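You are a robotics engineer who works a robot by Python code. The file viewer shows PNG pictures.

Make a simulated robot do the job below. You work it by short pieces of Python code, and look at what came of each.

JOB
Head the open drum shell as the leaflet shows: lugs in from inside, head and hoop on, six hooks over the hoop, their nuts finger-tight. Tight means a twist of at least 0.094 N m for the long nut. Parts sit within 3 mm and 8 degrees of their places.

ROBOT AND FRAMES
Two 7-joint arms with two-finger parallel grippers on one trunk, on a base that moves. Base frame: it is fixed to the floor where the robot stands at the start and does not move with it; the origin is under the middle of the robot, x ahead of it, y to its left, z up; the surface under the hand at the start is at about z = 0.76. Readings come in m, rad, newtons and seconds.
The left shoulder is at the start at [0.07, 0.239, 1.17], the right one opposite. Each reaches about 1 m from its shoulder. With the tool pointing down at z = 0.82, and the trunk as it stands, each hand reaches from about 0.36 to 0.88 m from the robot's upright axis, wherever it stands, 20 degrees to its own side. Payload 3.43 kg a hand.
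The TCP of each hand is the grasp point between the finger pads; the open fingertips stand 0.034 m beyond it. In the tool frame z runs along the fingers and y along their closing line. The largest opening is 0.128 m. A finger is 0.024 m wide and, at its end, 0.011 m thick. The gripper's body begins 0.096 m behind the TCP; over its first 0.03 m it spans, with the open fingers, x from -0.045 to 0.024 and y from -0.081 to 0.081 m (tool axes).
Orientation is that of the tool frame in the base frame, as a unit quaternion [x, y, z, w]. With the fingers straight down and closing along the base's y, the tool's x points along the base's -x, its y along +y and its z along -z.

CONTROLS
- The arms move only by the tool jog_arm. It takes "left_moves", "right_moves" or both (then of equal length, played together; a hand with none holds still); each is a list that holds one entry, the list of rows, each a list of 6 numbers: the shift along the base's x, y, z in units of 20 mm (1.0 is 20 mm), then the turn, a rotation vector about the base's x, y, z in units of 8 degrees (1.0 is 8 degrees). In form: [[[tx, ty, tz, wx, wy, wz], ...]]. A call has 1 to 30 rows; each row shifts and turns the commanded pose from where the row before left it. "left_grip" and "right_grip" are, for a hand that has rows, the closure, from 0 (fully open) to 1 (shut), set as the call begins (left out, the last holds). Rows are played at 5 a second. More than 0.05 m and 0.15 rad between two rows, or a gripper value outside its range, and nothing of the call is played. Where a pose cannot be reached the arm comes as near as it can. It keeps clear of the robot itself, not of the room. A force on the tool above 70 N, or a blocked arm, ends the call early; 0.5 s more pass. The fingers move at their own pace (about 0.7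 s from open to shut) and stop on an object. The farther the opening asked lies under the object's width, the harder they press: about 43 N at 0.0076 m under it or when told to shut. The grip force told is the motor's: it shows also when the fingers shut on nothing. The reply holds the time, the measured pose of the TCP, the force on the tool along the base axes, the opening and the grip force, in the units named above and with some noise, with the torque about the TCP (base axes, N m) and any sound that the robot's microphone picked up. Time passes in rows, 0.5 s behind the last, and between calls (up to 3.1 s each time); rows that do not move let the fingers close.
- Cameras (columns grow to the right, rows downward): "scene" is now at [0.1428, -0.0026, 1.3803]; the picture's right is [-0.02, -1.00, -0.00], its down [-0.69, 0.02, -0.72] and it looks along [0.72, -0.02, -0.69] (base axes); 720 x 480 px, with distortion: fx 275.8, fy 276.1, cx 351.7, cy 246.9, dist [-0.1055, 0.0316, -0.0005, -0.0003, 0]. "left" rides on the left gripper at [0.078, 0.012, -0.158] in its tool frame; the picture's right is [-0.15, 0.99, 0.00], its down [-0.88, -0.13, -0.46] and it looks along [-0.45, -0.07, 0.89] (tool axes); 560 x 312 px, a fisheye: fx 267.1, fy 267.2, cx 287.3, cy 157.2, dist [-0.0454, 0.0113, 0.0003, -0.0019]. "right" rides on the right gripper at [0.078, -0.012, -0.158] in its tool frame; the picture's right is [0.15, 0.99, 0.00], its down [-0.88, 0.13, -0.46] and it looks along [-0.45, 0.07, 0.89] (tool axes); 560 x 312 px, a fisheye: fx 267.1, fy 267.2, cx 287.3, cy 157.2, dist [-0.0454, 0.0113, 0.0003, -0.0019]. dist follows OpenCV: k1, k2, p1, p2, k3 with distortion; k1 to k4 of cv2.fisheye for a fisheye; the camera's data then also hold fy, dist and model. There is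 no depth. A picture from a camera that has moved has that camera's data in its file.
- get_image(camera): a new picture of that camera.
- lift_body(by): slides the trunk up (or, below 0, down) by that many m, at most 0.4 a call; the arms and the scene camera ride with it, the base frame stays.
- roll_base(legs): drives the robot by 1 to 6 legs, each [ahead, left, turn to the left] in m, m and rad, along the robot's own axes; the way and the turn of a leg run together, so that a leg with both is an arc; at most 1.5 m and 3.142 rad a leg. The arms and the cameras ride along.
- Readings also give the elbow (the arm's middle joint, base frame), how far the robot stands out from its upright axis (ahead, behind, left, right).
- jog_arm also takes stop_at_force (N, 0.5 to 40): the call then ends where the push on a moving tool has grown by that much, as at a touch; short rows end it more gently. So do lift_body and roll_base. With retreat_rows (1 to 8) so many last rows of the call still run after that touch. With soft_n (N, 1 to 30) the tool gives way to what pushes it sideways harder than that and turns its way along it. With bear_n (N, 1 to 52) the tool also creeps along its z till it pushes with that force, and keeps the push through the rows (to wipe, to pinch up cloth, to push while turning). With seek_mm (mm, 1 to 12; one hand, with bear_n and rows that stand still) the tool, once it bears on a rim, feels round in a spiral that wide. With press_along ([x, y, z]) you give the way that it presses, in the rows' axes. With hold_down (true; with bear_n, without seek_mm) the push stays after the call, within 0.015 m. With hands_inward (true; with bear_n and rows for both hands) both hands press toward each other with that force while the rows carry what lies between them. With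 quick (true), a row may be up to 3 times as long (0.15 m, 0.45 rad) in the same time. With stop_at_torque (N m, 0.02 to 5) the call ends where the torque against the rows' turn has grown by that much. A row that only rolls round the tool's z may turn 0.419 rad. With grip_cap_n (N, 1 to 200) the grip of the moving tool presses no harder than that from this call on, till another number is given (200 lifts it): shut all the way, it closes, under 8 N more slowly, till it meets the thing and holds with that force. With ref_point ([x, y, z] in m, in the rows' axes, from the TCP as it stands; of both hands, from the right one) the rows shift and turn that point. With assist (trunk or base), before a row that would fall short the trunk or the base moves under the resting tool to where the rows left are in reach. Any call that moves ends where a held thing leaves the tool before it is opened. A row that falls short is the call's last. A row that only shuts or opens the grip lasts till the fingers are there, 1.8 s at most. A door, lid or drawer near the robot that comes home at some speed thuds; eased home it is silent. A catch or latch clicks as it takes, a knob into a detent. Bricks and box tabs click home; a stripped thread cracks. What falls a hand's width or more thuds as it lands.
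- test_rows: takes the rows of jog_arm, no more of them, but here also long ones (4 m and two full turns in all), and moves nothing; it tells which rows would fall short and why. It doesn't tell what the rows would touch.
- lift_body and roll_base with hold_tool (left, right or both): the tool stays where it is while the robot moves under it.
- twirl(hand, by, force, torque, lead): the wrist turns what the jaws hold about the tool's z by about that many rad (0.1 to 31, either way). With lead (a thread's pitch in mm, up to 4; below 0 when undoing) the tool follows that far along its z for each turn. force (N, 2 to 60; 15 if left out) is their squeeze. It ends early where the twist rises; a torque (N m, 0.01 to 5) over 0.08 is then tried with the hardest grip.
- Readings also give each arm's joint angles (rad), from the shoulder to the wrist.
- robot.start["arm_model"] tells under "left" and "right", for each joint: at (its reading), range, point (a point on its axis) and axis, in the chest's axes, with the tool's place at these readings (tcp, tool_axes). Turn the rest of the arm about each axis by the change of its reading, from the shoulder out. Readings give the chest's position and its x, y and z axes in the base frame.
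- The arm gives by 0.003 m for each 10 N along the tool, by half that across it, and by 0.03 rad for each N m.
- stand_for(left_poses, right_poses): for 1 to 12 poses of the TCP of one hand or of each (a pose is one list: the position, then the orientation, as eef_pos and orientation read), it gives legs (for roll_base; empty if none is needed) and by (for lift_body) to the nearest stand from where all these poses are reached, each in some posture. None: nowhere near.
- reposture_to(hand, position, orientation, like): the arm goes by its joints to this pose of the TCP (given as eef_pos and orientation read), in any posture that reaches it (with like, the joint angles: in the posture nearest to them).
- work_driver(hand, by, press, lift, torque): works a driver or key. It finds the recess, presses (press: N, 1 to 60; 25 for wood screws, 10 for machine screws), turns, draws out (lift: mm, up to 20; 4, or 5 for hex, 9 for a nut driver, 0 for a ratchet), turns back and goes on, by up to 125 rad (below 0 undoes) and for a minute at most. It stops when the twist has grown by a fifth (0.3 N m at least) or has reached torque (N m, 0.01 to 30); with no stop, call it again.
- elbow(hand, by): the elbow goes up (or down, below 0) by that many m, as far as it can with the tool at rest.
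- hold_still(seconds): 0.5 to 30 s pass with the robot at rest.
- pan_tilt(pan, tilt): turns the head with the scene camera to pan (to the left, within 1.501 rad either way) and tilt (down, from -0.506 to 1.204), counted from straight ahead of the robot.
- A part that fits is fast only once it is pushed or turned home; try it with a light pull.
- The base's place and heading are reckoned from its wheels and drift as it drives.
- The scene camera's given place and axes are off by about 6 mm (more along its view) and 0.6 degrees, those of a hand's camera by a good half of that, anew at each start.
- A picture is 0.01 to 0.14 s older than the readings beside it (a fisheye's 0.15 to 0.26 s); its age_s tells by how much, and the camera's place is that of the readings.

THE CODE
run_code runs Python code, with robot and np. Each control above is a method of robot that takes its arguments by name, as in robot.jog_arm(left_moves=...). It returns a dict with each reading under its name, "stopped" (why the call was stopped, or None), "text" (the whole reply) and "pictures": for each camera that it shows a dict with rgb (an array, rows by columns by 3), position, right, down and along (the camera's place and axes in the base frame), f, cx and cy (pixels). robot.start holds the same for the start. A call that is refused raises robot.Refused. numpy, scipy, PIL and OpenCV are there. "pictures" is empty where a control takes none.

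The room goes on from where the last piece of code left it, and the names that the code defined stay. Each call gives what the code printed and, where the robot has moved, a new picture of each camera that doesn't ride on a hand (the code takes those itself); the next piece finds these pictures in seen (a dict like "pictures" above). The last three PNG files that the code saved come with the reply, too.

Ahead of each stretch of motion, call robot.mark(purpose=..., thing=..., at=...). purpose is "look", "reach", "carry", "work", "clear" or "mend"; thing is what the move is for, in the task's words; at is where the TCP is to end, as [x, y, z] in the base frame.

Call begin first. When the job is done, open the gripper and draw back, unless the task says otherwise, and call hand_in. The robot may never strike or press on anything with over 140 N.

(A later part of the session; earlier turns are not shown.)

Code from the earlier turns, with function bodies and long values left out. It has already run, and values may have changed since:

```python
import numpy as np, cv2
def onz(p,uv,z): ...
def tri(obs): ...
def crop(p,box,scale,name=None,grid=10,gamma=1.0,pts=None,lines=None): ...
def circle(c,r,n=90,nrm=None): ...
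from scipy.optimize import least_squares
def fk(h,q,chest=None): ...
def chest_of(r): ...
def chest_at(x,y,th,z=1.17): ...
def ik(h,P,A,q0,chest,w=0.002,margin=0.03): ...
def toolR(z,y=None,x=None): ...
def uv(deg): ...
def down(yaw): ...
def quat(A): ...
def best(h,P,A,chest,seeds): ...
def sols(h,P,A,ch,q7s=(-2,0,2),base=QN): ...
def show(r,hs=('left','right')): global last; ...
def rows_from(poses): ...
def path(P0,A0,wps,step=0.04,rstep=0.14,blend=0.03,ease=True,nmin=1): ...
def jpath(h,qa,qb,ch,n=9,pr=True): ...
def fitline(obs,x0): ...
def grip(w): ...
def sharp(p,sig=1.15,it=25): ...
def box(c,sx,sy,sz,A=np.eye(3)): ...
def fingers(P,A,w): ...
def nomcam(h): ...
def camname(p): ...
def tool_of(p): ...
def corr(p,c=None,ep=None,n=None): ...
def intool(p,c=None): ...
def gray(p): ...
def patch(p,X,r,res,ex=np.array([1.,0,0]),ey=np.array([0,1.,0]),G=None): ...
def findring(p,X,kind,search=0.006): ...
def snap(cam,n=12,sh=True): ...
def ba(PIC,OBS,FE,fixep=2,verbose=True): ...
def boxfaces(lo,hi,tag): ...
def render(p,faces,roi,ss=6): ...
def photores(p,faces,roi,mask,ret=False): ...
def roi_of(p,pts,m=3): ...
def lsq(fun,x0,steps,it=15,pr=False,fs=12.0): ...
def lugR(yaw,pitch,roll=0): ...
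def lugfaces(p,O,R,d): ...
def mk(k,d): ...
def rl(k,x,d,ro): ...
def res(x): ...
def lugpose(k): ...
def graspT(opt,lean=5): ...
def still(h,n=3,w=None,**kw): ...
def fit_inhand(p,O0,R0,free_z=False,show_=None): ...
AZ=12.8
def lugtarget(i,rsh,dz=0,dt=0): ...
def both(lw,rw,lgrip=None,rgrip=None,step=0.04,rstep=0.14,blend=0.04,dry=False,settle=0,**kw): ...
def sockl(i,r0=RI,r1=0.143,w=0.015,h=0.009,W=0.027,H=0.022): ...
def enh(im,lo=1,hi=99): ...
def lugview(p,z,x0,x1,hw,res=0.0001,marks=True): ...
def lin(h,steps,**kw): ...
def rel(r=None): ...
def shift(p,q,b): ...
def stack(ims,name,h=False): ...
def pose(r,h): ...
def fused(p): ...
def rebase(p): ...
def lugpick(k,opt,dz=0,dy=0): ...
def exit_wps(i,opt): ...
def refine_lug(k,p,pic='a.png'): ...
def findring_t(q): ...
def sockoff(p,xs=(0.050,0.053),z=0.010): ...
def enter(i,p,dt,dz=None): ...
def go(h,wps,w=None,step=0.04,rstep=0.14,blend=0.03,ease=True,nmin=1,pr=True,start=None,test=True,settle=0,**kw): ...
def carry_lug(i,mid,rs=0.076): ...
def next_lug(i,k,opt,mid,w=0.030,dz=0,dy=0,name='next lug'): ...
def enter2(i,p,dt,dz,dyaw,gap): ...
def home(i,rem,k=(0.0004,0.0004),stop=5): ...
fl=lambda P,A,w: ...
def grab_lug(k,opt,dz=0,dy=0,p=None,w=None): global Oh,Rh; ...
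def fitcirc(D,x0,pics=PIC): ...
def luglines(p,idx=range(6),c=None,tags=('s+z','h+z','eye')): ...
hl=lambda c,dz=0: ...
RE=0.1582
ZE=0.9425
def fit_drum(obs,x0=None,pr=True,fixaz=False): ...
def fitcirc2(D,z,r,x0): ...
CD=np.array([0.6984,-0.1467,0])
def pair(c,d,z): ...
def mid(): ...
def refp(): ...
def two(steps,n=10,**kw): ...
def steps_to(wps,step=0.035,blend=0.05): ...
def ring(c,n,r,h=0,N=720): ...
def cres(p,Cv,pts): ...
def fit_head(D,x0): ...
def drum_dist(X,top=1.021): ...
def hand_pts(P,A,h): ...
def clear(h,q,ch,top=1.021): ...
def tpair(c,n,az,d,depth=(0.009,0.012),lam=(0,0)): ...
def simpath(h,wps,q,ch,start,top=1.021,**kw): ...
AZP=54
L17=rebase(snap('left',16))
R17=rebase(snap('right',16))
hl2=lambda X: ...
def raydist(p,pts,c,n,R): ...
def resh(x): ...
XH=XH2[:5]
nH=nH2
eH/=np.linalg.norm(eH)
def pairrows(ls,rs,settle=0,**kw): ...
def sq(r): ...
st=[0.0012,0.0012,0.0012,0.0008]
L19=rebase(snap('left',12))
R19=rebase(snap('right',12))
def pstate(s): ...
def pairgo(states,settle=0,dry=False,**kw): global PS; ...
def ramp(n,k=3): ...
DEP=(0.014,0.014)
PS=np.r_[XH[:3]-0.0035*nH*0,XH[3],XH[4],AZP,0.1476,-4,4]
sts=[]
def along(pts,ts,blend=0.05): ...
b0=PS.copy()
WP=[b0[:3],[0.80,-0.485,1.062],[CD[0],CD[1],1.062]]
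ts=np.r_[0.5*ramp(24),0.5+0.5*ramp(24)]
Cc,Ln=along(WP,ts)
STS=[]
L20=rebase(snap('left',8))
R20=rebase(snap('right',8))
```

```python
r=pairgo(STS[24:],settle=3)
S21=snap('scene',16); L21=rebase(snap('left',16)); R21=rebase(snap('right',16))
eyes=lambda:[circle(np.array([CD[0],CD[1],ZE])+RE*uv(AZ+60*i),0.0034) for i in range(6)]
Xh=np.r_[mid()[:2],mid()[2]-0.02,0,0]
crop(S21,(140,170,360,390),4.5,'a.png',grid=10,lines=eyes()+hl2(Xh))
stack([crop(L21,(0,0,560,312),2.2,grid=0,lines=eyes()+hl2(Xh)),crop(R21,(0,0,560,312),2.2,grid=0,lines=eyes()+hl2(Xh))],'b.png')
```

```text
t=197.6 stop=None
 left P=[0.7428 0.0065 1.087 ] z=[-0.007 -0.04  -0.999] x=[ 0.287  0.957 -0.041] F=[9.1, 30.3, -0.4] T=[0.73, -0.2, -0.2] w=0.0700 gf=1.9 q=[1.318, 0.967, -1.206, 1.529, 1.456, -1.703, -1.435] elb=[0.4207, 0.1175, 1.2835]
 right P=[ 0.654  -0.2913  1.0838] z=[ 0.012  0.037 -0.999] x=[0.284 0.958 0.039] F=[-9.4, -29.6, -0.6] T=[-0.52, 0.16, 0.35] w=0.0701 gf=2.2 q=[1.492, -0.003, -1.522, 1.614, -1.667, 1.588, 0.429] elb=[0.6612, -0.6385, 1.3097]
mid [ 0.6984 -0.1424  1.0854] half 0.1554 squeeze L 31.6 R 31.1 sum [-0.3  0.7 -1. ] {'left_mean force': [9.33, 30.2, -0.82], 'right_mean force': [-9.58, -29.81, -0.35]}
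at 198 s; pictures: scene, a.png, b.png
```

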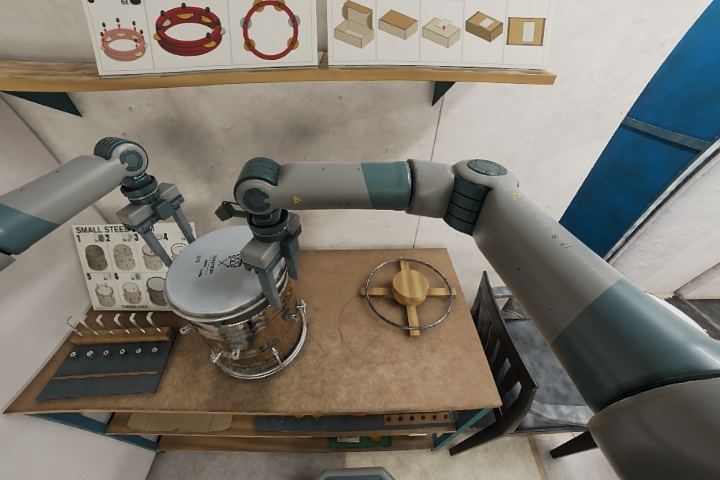

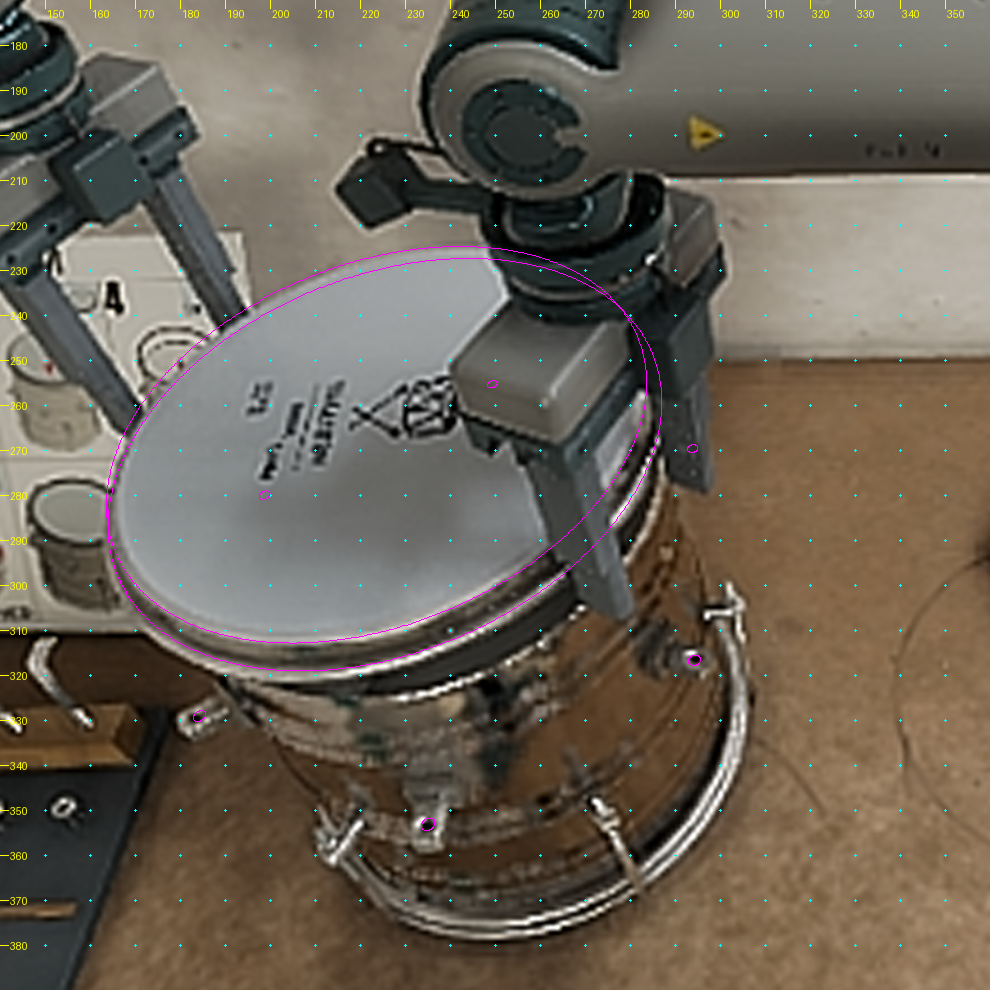

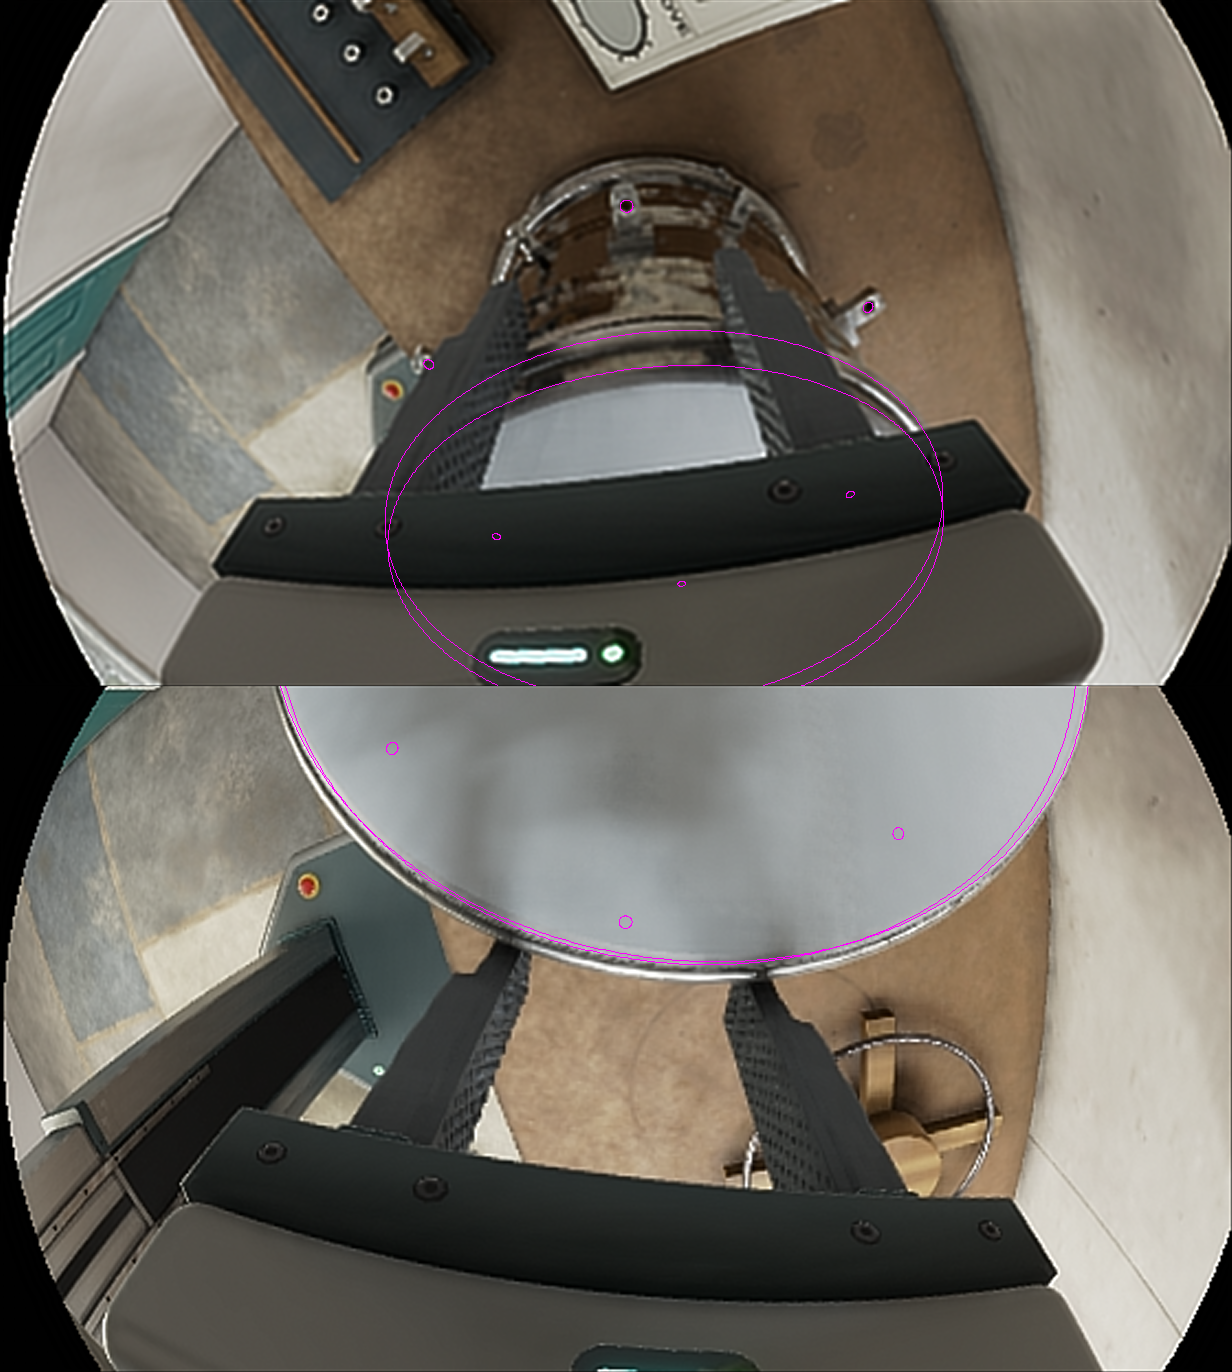

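```python
stack([crop(L21,(180,75,430,215),5,grid=10,gamma=0.8),crop(R21,(120,0,500,145),3.3,grid=10,gamma=0.9)],'b.png')
crop(S21,(155,220,305,365),7.5,'a.png',grid=10)
```

```text
at 198 s; pictures: b.png, a.png
```

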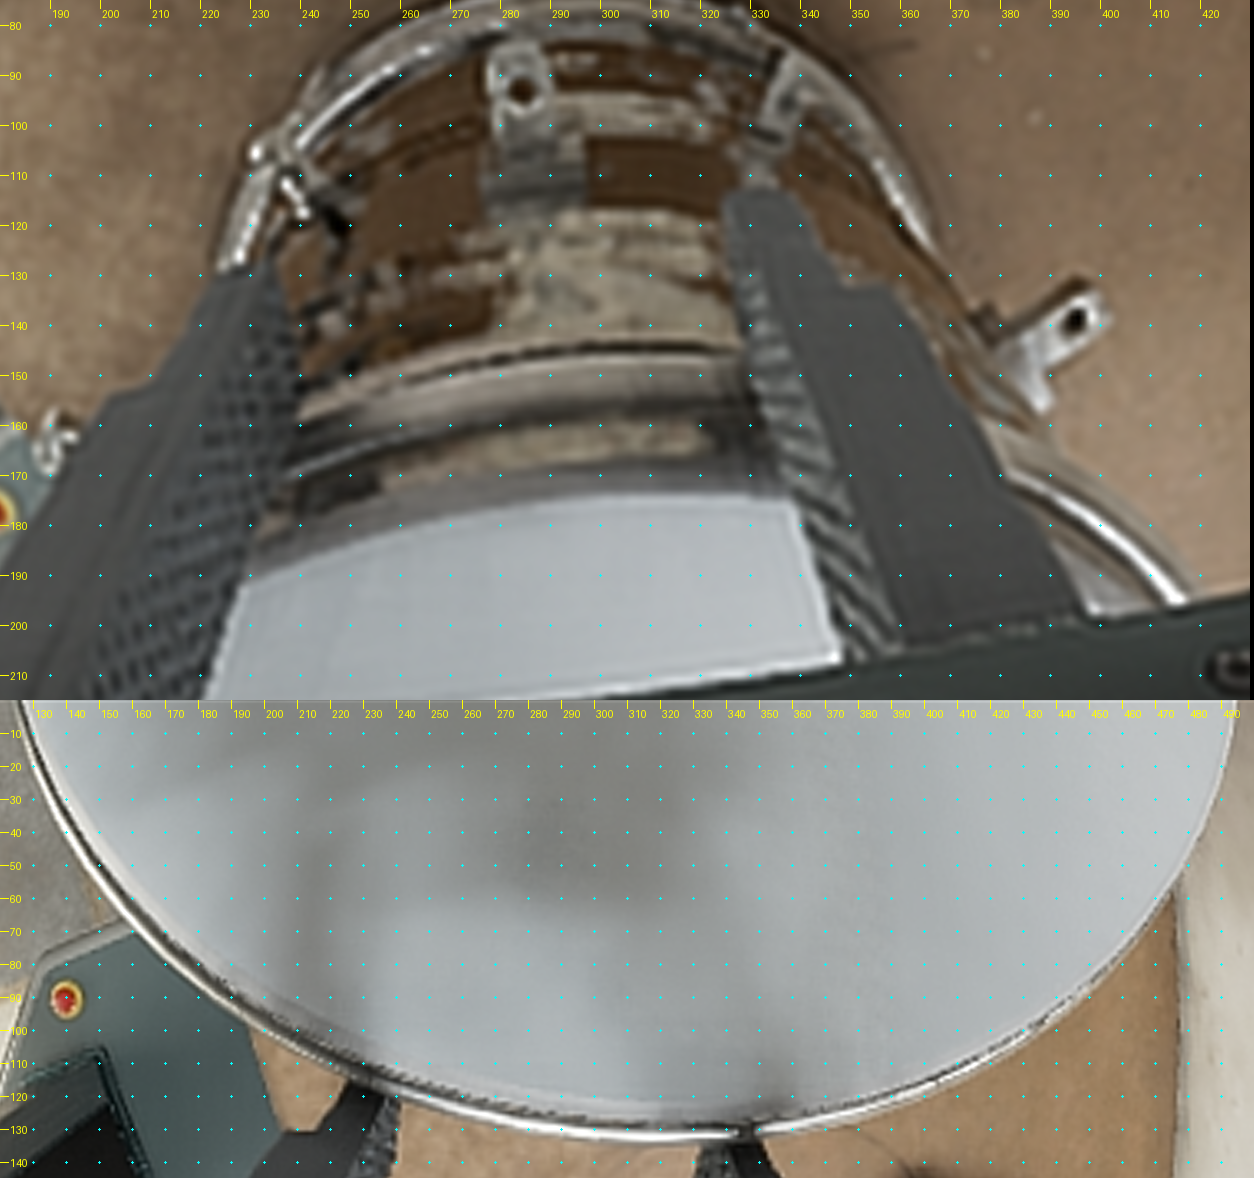

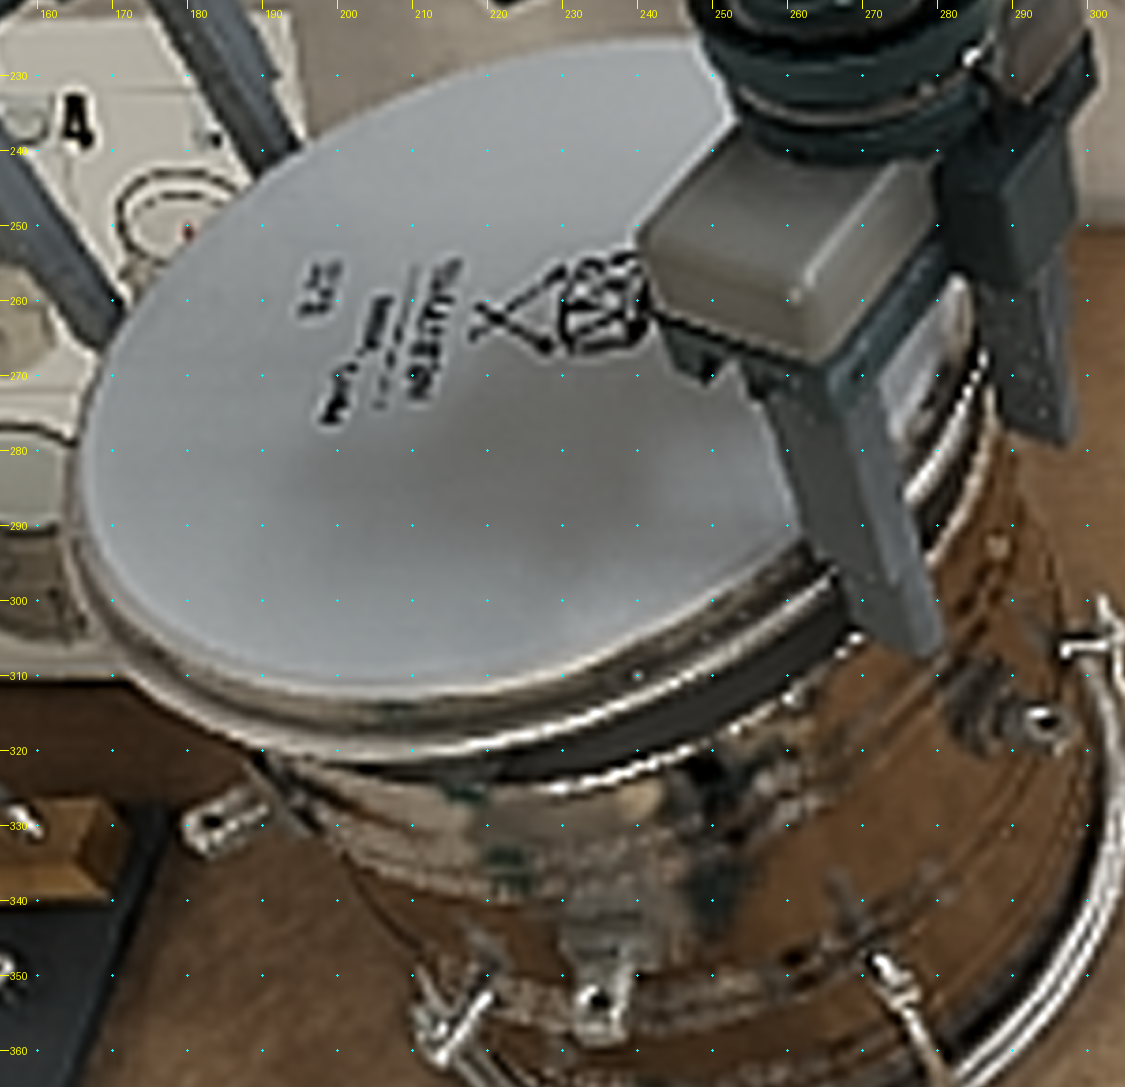

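```python
DD=[(L21,1,[(241,157),(260,151.7),(280,147.5),(300,145.3),(325,145.5),(379,160),(400,174.5),(418,194)],1),
    (R21,1,[(126,2),(134,28),(149,57),(170,80.5),(200,102.5),(250,125),(280,131.5),(320,134),(370,129),(400,119.5),(432,101.5),(455,82),(477,53),(489,26),(495,2)],1),
    (S21,1,[(164.3,296),(172,310),(185,318),(200,321),(220,320),(240,314),(255,306),(266,298.5),(285.8,272)],0.4)]
def fitring(DD,x0,R0=0.1424,r0=0.0049,sr=0.0005,tilt=None):
    def res(x):
        o=[]
        for p,s,pts,w in DD: o+=list((raydist(p,pts,x[:3],[x[3],x[4],1],x[5])-s*x[6])*1000*w)
        return o+[(x[5]-R0)/sr,(x[6]-r0)/sr]+([x[3]/tilt,x[4]/tilt] if tilt else [])
    s=least_squares(res,list(x0[:5])+[R0,r0],x_scale=[1e-3]*3+[0.01]*2+[1e-3]*2,jac=lambda x:np.stack([(np.array(res(x+np.eye(7)[i]*h_))-res(x-np.eye(7)[i]*h_))/(2*h_) for i,h_ in enumerate([2e-4]*3+[1e-3]*2+[2e-4]*2)],1)); print(s.x,np.round(s.fun,1)); return s.x
Xh=fitring(DD,Xh)
fit_drum([(L21,1,(284.3,93),1),(L21,0,(395.2,139),1)],fixaz=True)
fit_drum([(S21,2,(183.3,329.6),1),(S21,3,(234.8,353.4),1),(S21,4,(294.6,316.3),1)],fixaz=True)
print(mid(),PS)
```

```text
[ 0.6959 -0.1429  1.0654 -0.017   0.0401  0.1416  0.0041] [-0.1 -0.4 -0.1  0.3  0.7  0.4 -0.9 -1.2 -1.3 -0.8  0.5  0.7  0.5  0.7  0.3 -0.4 -0.1 -0.2 -0.8 -0.9 -0.6  0.1  1.4 -0.2 -0.3 -0.6 -0.8 -0.7 -0.6 -0.5  0.
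  0.5 -1.5 -1.6]
[ 0.6988 -0.1458 12.8498] [ 0.4 -0.1 -0.5  0.   0.2]
[ 0.6979 -0.1458 12.8757] [ 0.7 -0.3 -0.  -0.  -0.6  0.5  0.3]
[ 0.6984 -0.1424  1.0854] [ 0.6984 -0.1467  1.062  -0.      0.     72.8     0.143   4.      4.    ]
at 198 s; pictures: none, as the robot has not moved
```

```python
b0=PS.copy(); sts=[]
zs=np.r_[np.cumsum([0.003,0.005,0.005,0.005,0.005,0.005,0.004,0.003]+[0.002]*16)]
for k,dz in enumerate(zs):
    s=b0.copy(); s[2]-=dz; u=min(1,(k+1)/4); s[0]+=0.0012*u; s[1]-=0.003*u; s[4]-=0.01*u; sts.append(s)
r=pairgo(sts,stop_at_force=4)
print(r['text'][:300])
S22=snap('scene',16); L22=rebase(snap('left',16)); R22=rebase(snap('right',16))
crop(S22,(155,220,305,365),7,'a.png',grid=10)
stack([crop(L22,(150,50,450,215),4,grid=10,gamma=0.8),crop(R22,(120,0,500,175),3.2,grid=10,gamma=0.9)],'b.png')
```

```text
t=202.1 stop=stopped in row 20 (left hand): the force on the tool changed by as much as was asked; the commanded pose now lies on the row's line, as far along as the tool got
 left P=[0.7441 0.0041 1.0342] z=[-0.006 -0.032 -0.999] x=[ 0.292  0.956 -0.032] F=[0.4, 2.9, -0.1] T=[0.04, 0.03, -0.02] w=0.0700 gf=0.2 q=[1.257, 0.956, -1.25, 1.515, 1.412, -1.613, -1.442] elb=[0.4179, 0.1144, 1.263]
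 right P=[ 0.6551 -0.2939  1.0276] z=[ 0.01   0.043 -0.999] x=[0.284 0.958 0.044] F=[-0.7, -1.8, -0.1] T=[-0.03, -0.02, 0.01] w=0.0702 gf=0.0 q=[1.421, 0.007, -1.581, 1.606, -1.742, 1.522, 0.417] elb=[0.6601, -0.6434, 1.2738]
mid [ 0.6996 -0.1449  1.0309] half 0.1555 squeeze L 2.9 R 1.9 sum [-0.3  1.1 -0.2] {'stopped in row 20 (left hand)': "the force on the tool changed by as much as was asked; the commanded pose now lies on the row's line, as far along as the tool got"}
clock: 202.1
left_eef_pos: [0.7441, 0.0041, 1.0327]
left_orientation: [0.804, 0.595, -0.012, 0.011]
left_ft_force: [0.4, 2.9, -0.1]
left_ft_torque: [0.04, 0.03, -0.02]
left_gripper_width: 0.07
left_gripper_force: 0.2
left_joint angles: [1.257, 0.956, -1.25, 1.515, 1.412, -1.613, -1.442]
left_elbow:
at 202 s; pictures: scene, a.png, b.png
```

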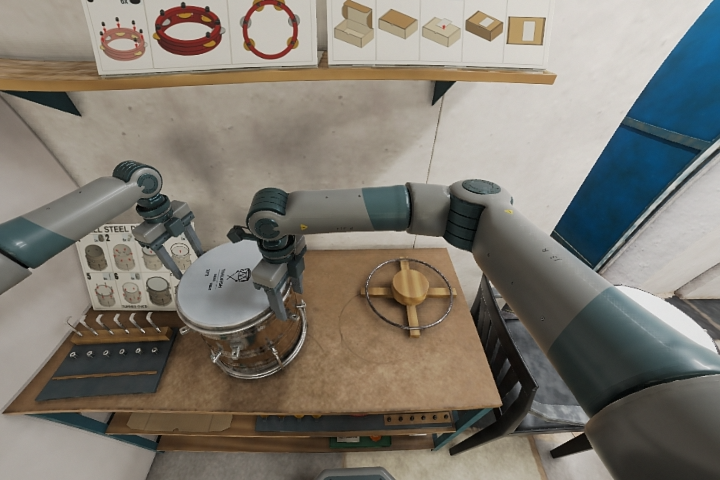

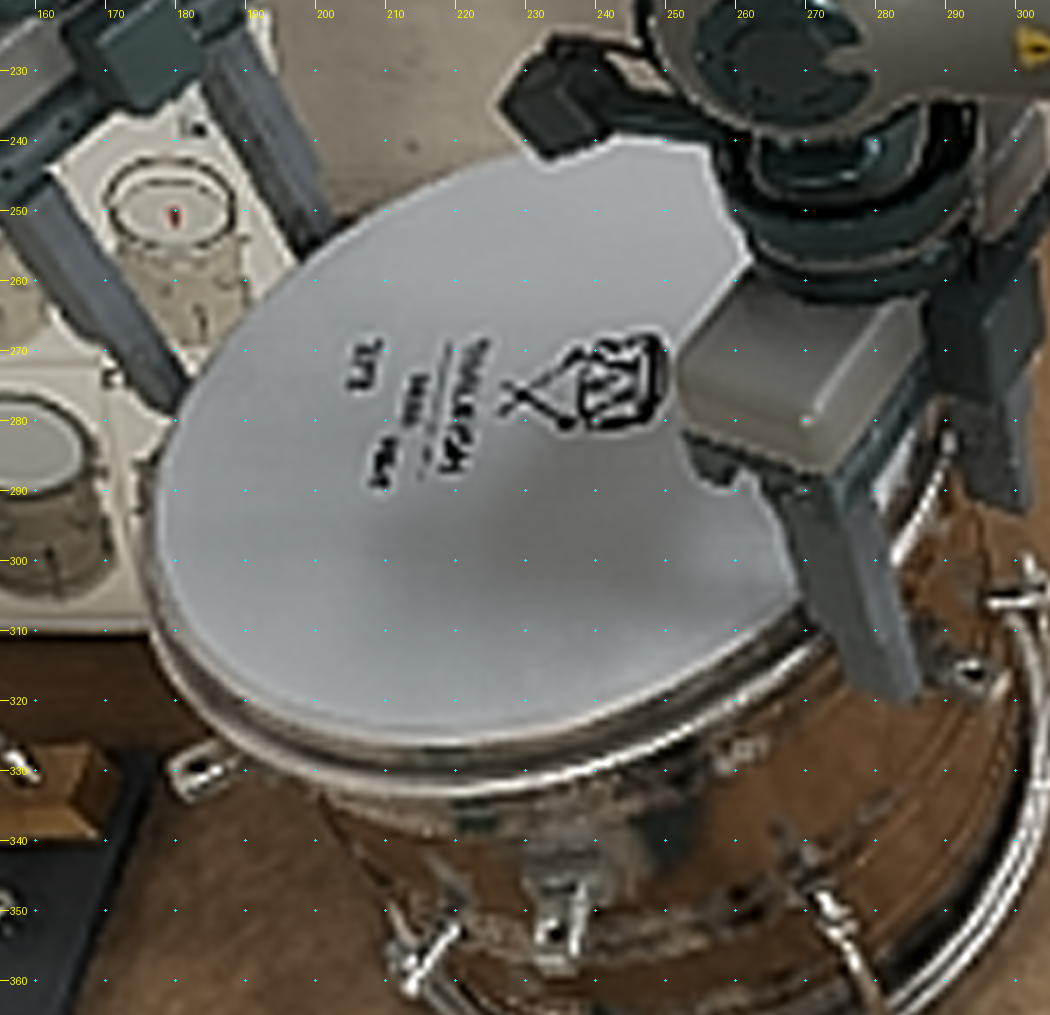

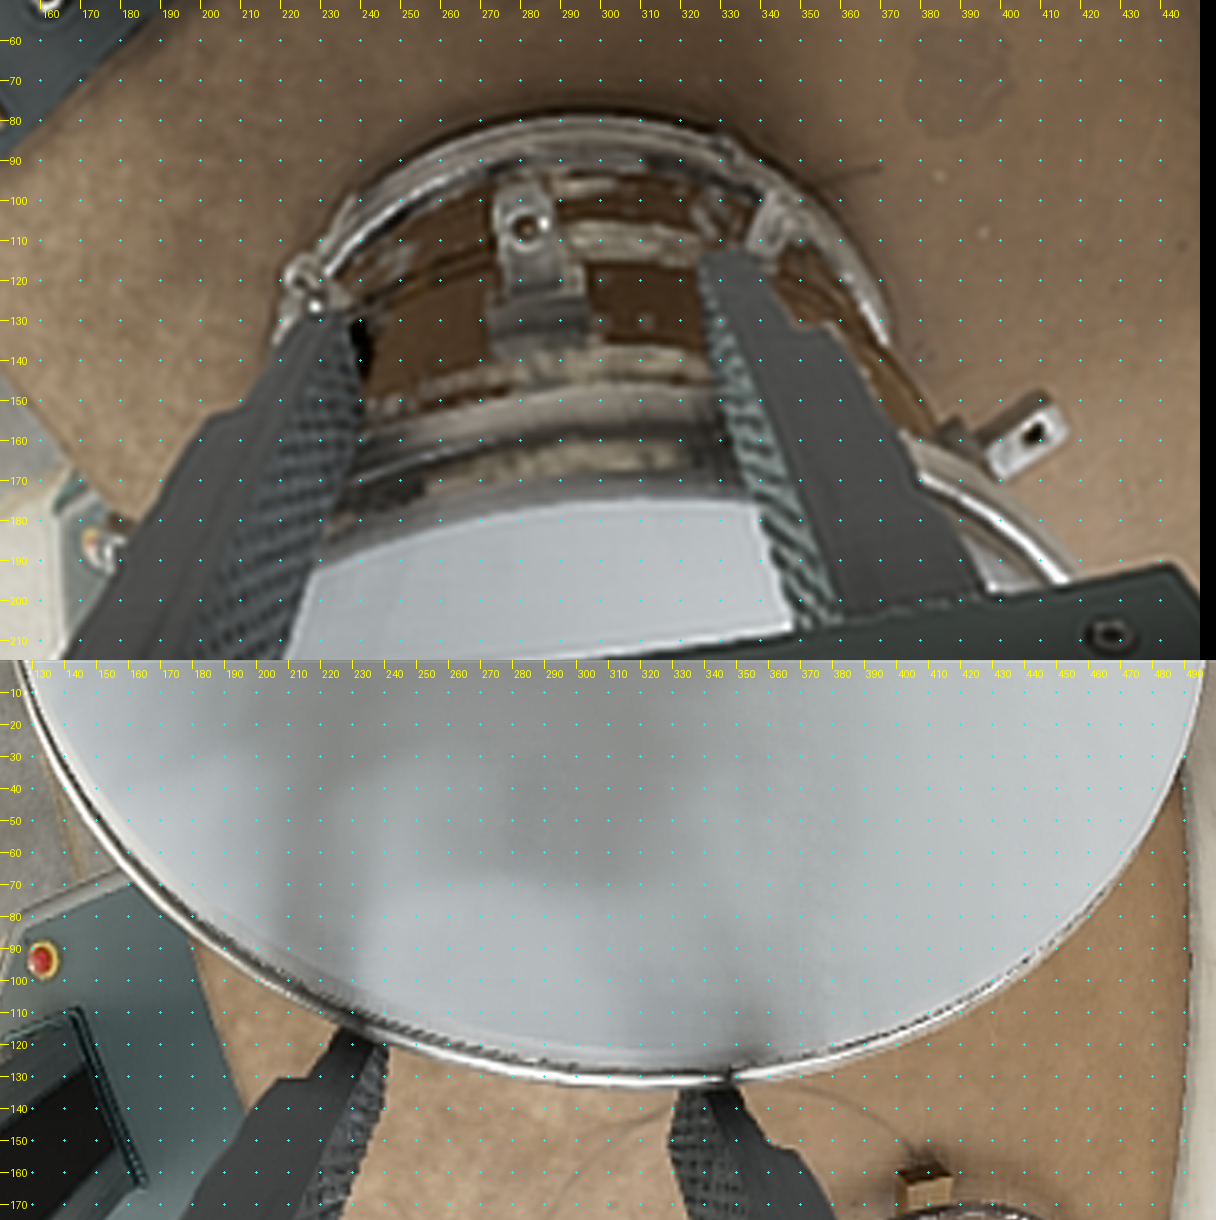

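```python
e_=uv(72.8)
robot.mark(purpose='clear',thing='head',at=[float(v) for v in pose(last,'left')[0]+0.02*e_+[0,0,0.02]])
st=[(0.003,0),(0.005,0),(0.006,0.004),(0.004,0.008),(0.002,0.008)]
r=pairrows([e_*a+[0,0,b] for a,b in st],[-e_*a+[0,0,b] for a,b in st],settle=2)
S23=snap('scene',16); L23=rebase(snap('left',16)); R23=rebase(snap('right',16))
Xs=np.r_[CD[:2],1.005,0,0]
crop(S23,(160,230,305,365),7,'a.png',grid=10,lines=hl2(Xs))
stack([crop(L23,(150,70,450,215),4,grid=10,gamma=0.8),crop(R23,(120,0,500,145),3.2,grid=10,gamma=0.9)],'b.png')
```

```text
t=204.4 stop=None
 left P=[0.751  0.0194 1.056 ] z=[-0.005 -0.034 -0.999] x=[ 0.291  0.956 -0.034] F=[-0.9, 0.2, -0.1] T=[-0.05, 0.01, 0.02] w=0.0699 gf=0.0 q=[1.288, 0.956, -1.232, 1.464, 1.428, -1.648, -1.492] elb=[0.4209, 0.1139, 1.2683]
 right P=[ 0.6487 -0.3153  1.0473] z=[ 0.011  0.048 -0.999] x=[0.284 0.958 0.05 ] F=[-0.2, 0.0, -0.1] T=[0.0, 0.05, -0.01] w=0.0701 gf=0.0 q=[1.443, 0.058, -1.562, 1.696, -1.721, 1.545, 0.456] elb=[0.6668, -0.6658, 1.2829]
mid [ 0.6998 -0.148   1.0516] half 0.1750 squeeze L -0.1 R 0.1 sum [-1.1  0.2 -0.2] {'left_mean force': [-0.12, -0.02, 0.0], 'right_mean force': [-0.07, -0.16, 0.01]}
at 204 s; pictures: scene, a.png, b.png
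```

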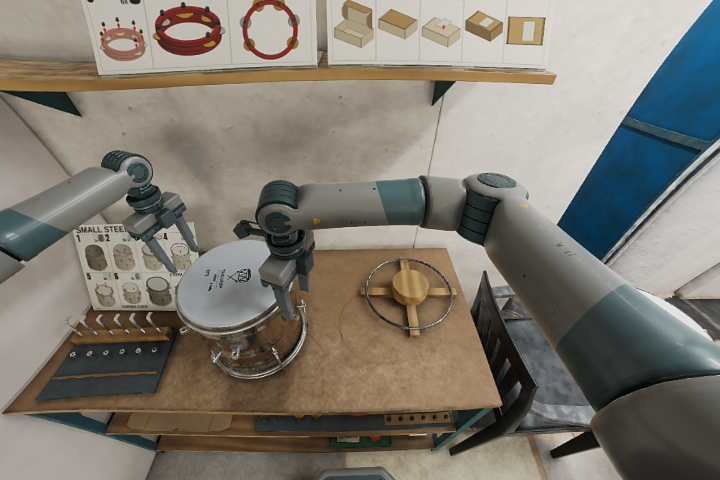

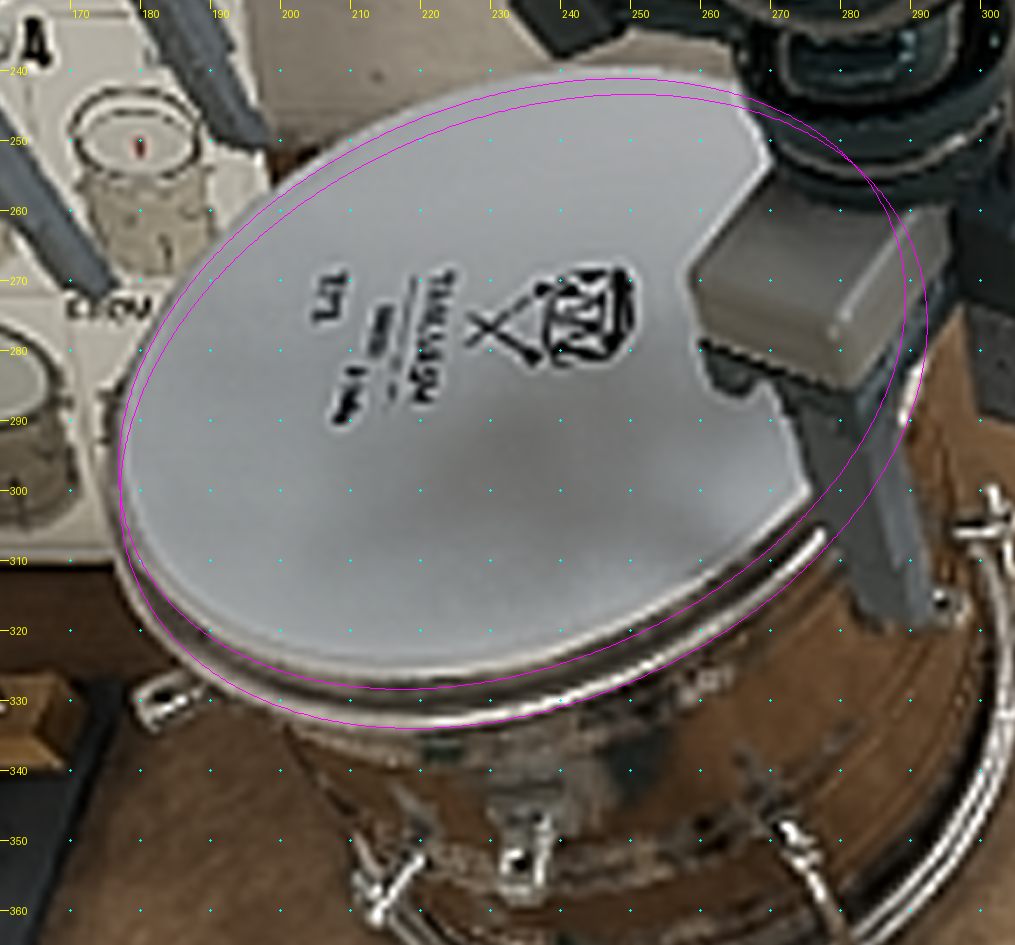

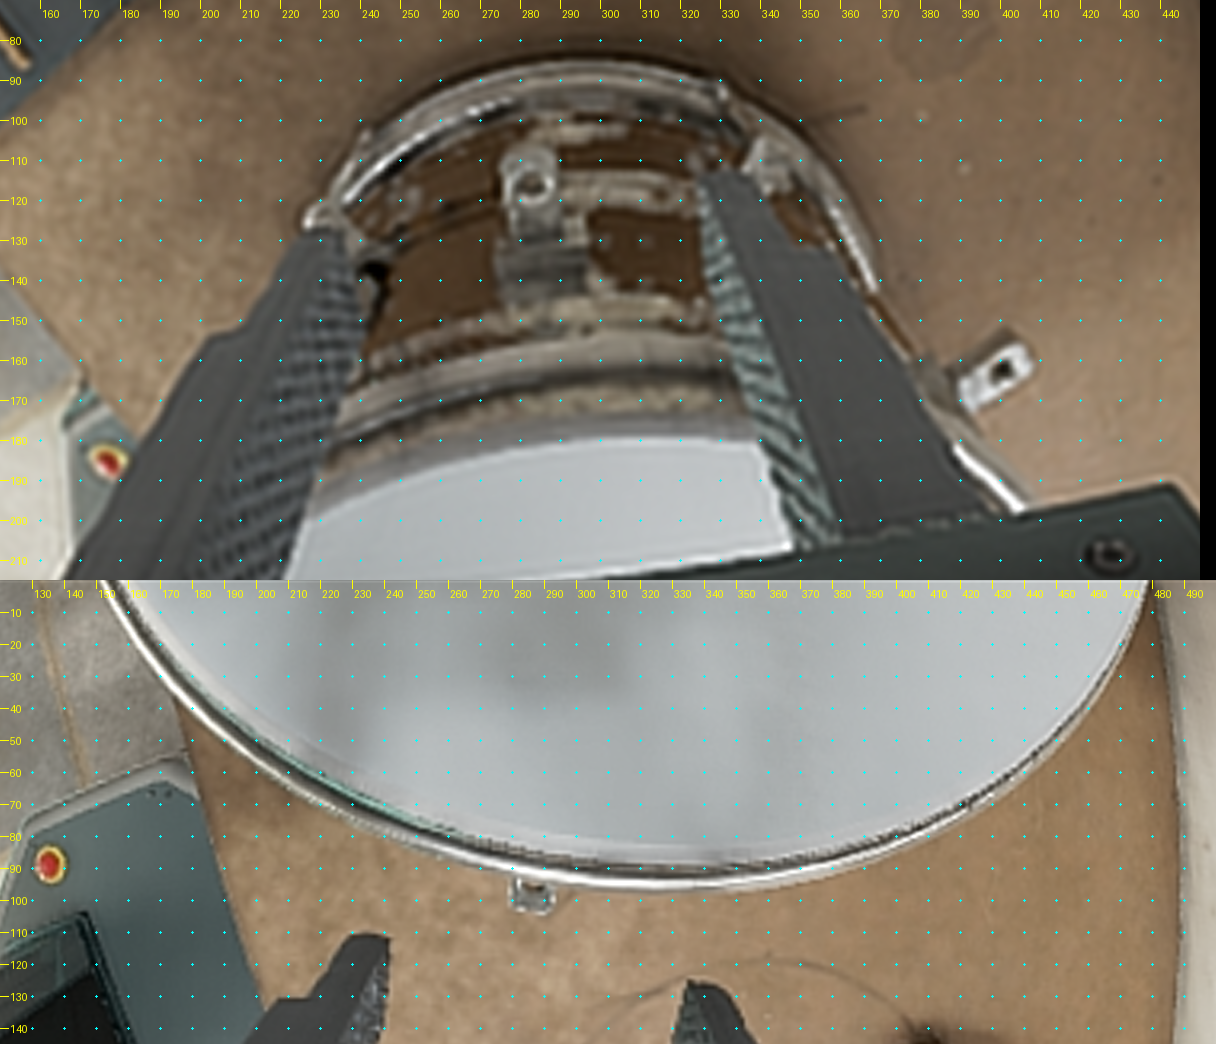

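```python
DD=[(L23,1,[(238,165.5),(260,159.7),(280,155),(300,152.7),(325,153.3),(385,173),(396,182),(408,196)],1),
    (R23,1,[(151,2),(162,22),(181,43),(210,65),(240,80.5),(270,90),(320,96),(370,91),(400,82),(432,65),(455,43),(470,20),(478,2)],1),
    (S23,1,[(175.5,306),(180,319),(190,328),(205,333.5),(220,334.5),(240,332),(260,322),(277,309),(291.8,285)],0.4)]
Xs=fitring(DD,Xs,R0=0.1420,r0=0.0045)
Xs2=fitring(DD,Xs,R0=0.1420,r0=0.0045,tilt=0.001)
fit_drum([(L23,1,(283.2,116.5),1),(L23,0,(400.8,162.6),1),(R23,4,(286.5,97),1.5)],fixaz=True)
fit_drum([(S23,2,(183.2,329.7),1),(S23,3,(234.5,353.4),1),(S23,4,(294.6,316.3),1)],fixaz=True)
```

```text
[ 0.6971 -0.1449  1.0105 -0.0177  0.0102  0.1417  0.0042] [ 0.6 -0.8 -0.2  0.2  0.5  0.3 -0.3 -0.7 -0.4  0.2 -0.1  0.   0.5  0.4 -0.1 -0.5 -0.5 -0.1 -0.4 -0.2  0.9 -0.7 -0.1 -0.2 -0.5 -0.6  0.2 -0.5  0.1  0.7 -0.7
 -0.7]
[ 0.6977 -0.145   1.0109 -0.0003  0.0001  0.1417  0.0043] [ 1.3 -0.3  0.1  0.4  0.3 -0.5 -1.1 -1.4 -0.9 -0.2 -0.3 -0.1  0.4  0.3 -0.2 -0.6 -0.4  0.1  0.1  0.5  1.8 -1.   0.   0.1  0.1 -0.   0.8 -0.2  0.1  0.5 -0.6
 -0.4 -0.3  0.1]
[ 0.6983 -0.1479 12.8474] [ 0.5  0.6 -0.7  0.2  0.3 -1.2  0.2]
[ 0.6976 -0.1462 12.8713] [ 0.6 -0.3  0.1  0.  -0.7  0.5  0.2]
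at 204 s; pictures: none, as the robot has not moved
```

```python
XO=np.array([0.8787,-0.6212,0.7834])
DD=[(L17,0,[(365,133.3),(382,131.5),(400,134.5),(420,144.5),(431,160),(435,178)],1),
    (R17,0,[(298,93),(320,107),(340,113.5),(362,115.5),(390,111),(420,98),(442,72),(454,45),(457,15)],1)]
def fit_hoop(DD,x0,z=0.7834):
    def res(x):
        o=[]
        for p,s,pts,w in DD: o+=list((raydist(p,pts,[x[0],x[1],x[2]],[0,0,1],x[3])-s*0.00375)*1000*w)
        return o+[(x[2]-z)/0.001,(x[3]-0.144)/0.002]
    s=least_squares(res,x0,x_scale=1e-3,jac=lambda x:np.stack([(np.array(res(x+np.eye(4)[i]*2e-4))-res(x-np.eye(4)[i]*2e-4))/4e-4 for i in range(4)],1)); print(s.x,np.round(s.fun,1)); return s.x
xo=fit_hoop(DD,list(XO)+[0.144])
crop(S23,(350,245,470,345),8,'a.png',grid=10,lines=[circle(xo[:3],xo[3])])
def drum_dist(X,top=1.027):
    X=np.atleast_2d(X); d=X[:,:2]-CD[:2]; r=np.hypot(*d.T)
    dd=np.hypot(np.maximum(r-0.145,0),np.maximum(X[:,2]-1.027,0))
    for i in range(6):
        for a,z in((AZ+60*i,0.94),(AZ+30+60*i,0.885)):
            dd=np.minimum(dd,np.linalg.norm(X-(CD+0.158*uv(a)+[0,0,z]),axis=1)-0.015)
    return dd
c0,C0=chest_of(last); qL=np.array(last['left_joint angles']); qR=np.array(last['right_joint angles'])
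for dzc in (0,-0.04):
  for az,lam in ((93,(2,2)),(87,(2,2)),(99,(2,2))):
    ch=(c0+[0,0,dzc],C0)
    (Pl,Al),(Pr,Ar)=tpair(xo[:3],np.array([0,0,1.]),az,0.165,depth=(0.01,0.01),lam=lam)
    sl=pose(last,'left'); sr=pose(last,'right')
    ol=simpath('left',[(sl[0]+[0,0,0.04],None),([0.80,-0.36,1.09],Al),(Pl+[0,0,0.09],None),(Pl,None)],qL,ch,sl)
    orr=simpath('right',[(sr[0]+[0,0,0.04],None),([0.80,-0.67,1.05],Ar),(Pr+[0,0,0.09],None),(Pr,None)],qR,ch,sr)
    print(dzc,az,lam,'L',np.round(ol[-1][0],2),'e %.4f'%max(o[1] for o in ol),{k:round(float(ol[-1][2][k]),3) for k in ol[0][2]},np.round(ol[-1][3],3),'R',np.round(orr[-1][0],2),'e %.4f'%max(o[1] for o in orr))
```

```text
[ 0.8756 -0.6197  0.7839  0.1445] [-0.7 -0.4 -0.9  0.7  1.2  1.4  1.3  1.1  0.  -1.4 -2.4  1.  -0.2  0.3 -1.   0.5  0.3]
0 93 (2, 2) L [ 1.12 -0.19 -1.4   0.4   1.19 -1.24 -1.01] e 0.0002 {'upper': 0.086, 'fore': 0.067, 'wr': 0.132, 'hand': 0.083} [ 0.577 -0.315  1.159] R [ 1.14  0.61 -1.57  0.94 -1.68  1.15 -1.18] e 0.0001
0 87 (2, 2) L [ 1.15 -0.32 -1.46  0.08  1.32 -1.18 -1.3 ] e 0.0152 {'upper': 0.127, 'fore': 0.095, 'wr': 0.131, 'hand': 0.089} [ 0.57  -0.369  1.177] R [ 1.13  0.66 -1.58  1.05 -1.71  1.14 -1.  ] e 0.0001
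0 99 (2, 2) L [ 1.09 -0.1  -1.42  0.63  1.15 -1.28 -0.76] e 0.0001 {'upper': 0.063, 'fore': 0.047, 'wr': 0.129, 'hand': 0.076} [ 0.576 -0.275  1.146] R [ 1.14  0.56 -1.56  0.82 -1.66  1.16 -1.35] e 0.0001
-0.04 93 (2, 2) L [ 1.16 -0.1  -1.42  0.62  1.2  -1.33 -0.89] e 0.0001 {'upper': 0.046, 'fore': 0.037, 'wr': 0.132, 'hand': 0.083} [ 0.587 -0.276  1.13 ] R [ 1.17  0.66 -1.53  1.05 -1.71  1.22 -1.13] e 0.0000
-0.04 87 (2, 2) L [ 1.18 -0.22 -1.4   0.34  1.23 -1.28 -1.15] e 0.0001 {'upper': 0.076, 'fore': 0.064, 'wr': 0.138, 'hand': 0.099} [ 0.586 -0.325  1.146] R [ 1.17  0.71 -1.54  1.15 -1.73  1.21 -0.96] e 0.0000
-0.04 99 (2, 2) L [ 1.14 -0.04 -1.43  0.78  1.17 -1.35 -0.68] e 0.0000 {'upper': 0.035, 'fore': 0.025, 'wr': 0.129, 'hand': 0.076} [ 0.585 -0.25   1.122] R [ 1.18  0.61 -1.53  0.94 -1.69  1.23 -1.29] e 0.0000
at 204 s; pictures: a.png
```

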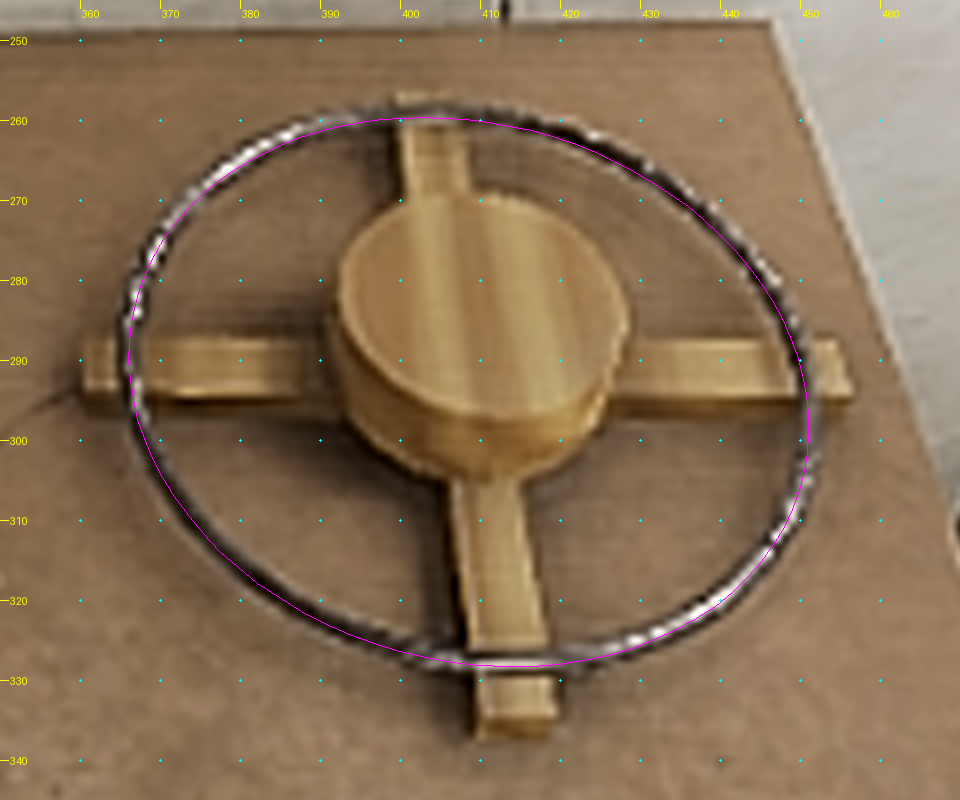

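```python
XO=np.array([0.8775,-0.6205,0.7836]); AZP=96; DEP=(0.010,0.010)
(Pl,Al),(Pr,Ar)=tpair(XO,np.array([0,0,1.]),AZP,0.166,depth=DEP,lam=(3,3))
robot.mark(purpose='reach',thing='hoop',at=[float(v) for v in Pl])
sl=pose(last,'left'); sr=pose(last,'right')
r=both([(sl[0]+[0,-0.01,0.055],None),([0.82,-0.36,1.10],Al),(Pl+[0,0,0.06],None)],[(sr[0]+[0.0,-0.04,0.04],None),([0.81,-0.70,1.03],Ar),(Pr+[0,0,0.06],None)],step=0.04,blend=0.03,settle=3)
print(last['chest position'],clear('left',last['left_joint angles'],chest_of(last)))
S24=snap('scene',8); L24=rebase(snap('left',16)); R24=rebase(snap('right',16))
stack([crop(L24,(170,90,450,215),4.4,grid=10,gamma=0.8,lines=[circle(XO,0.1443)]),crop(R24,(140,0,480,145),3.6,grid=10,lines=[circle(XO,0.1443)])],'b.png')
```

```text
t=210.3 stop=None
 left P=[ 0.8598 -0.4559  0.8679] z=[ 0.007 -0.049 -0.999] x=[-0.104  0.993 -0.05 ] F=[0.1, 0.7, 0.1] T=[0.01, 0.03, -0.01] w=0.0699 gf=0.2 q=[1.155, -0.016, -1.395, 0.829, 1.173, -1.377, -0.73] elb=[0.589, -0.2426, 1.1681]
 right P=[ 0.8954 -0.7866  0.8659] z=[-0.006  0.054 -0.999] x=[-0.106  0.993  0.054] F=[-0.2, -0.4, 0.9] T=[0.04, -0.01, -0.01] w=0.0701 gf=0.0 q=[1.215, 0.672, -1.553, 1.056, -1.67, 1.23, -1.187] elb=[0.5962, -0.924, 1.2164]
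[0.1536, -0.4874, 1.3374] {'upper': np.float64(0.0830398198127063), 'fore': np.float64(0.07294083088776104), 'wr': np.float64(0.14272654842039045), 'hand': np.float64(0.09638572764045383)}
at 210 s; pictures: scene, b.png
```

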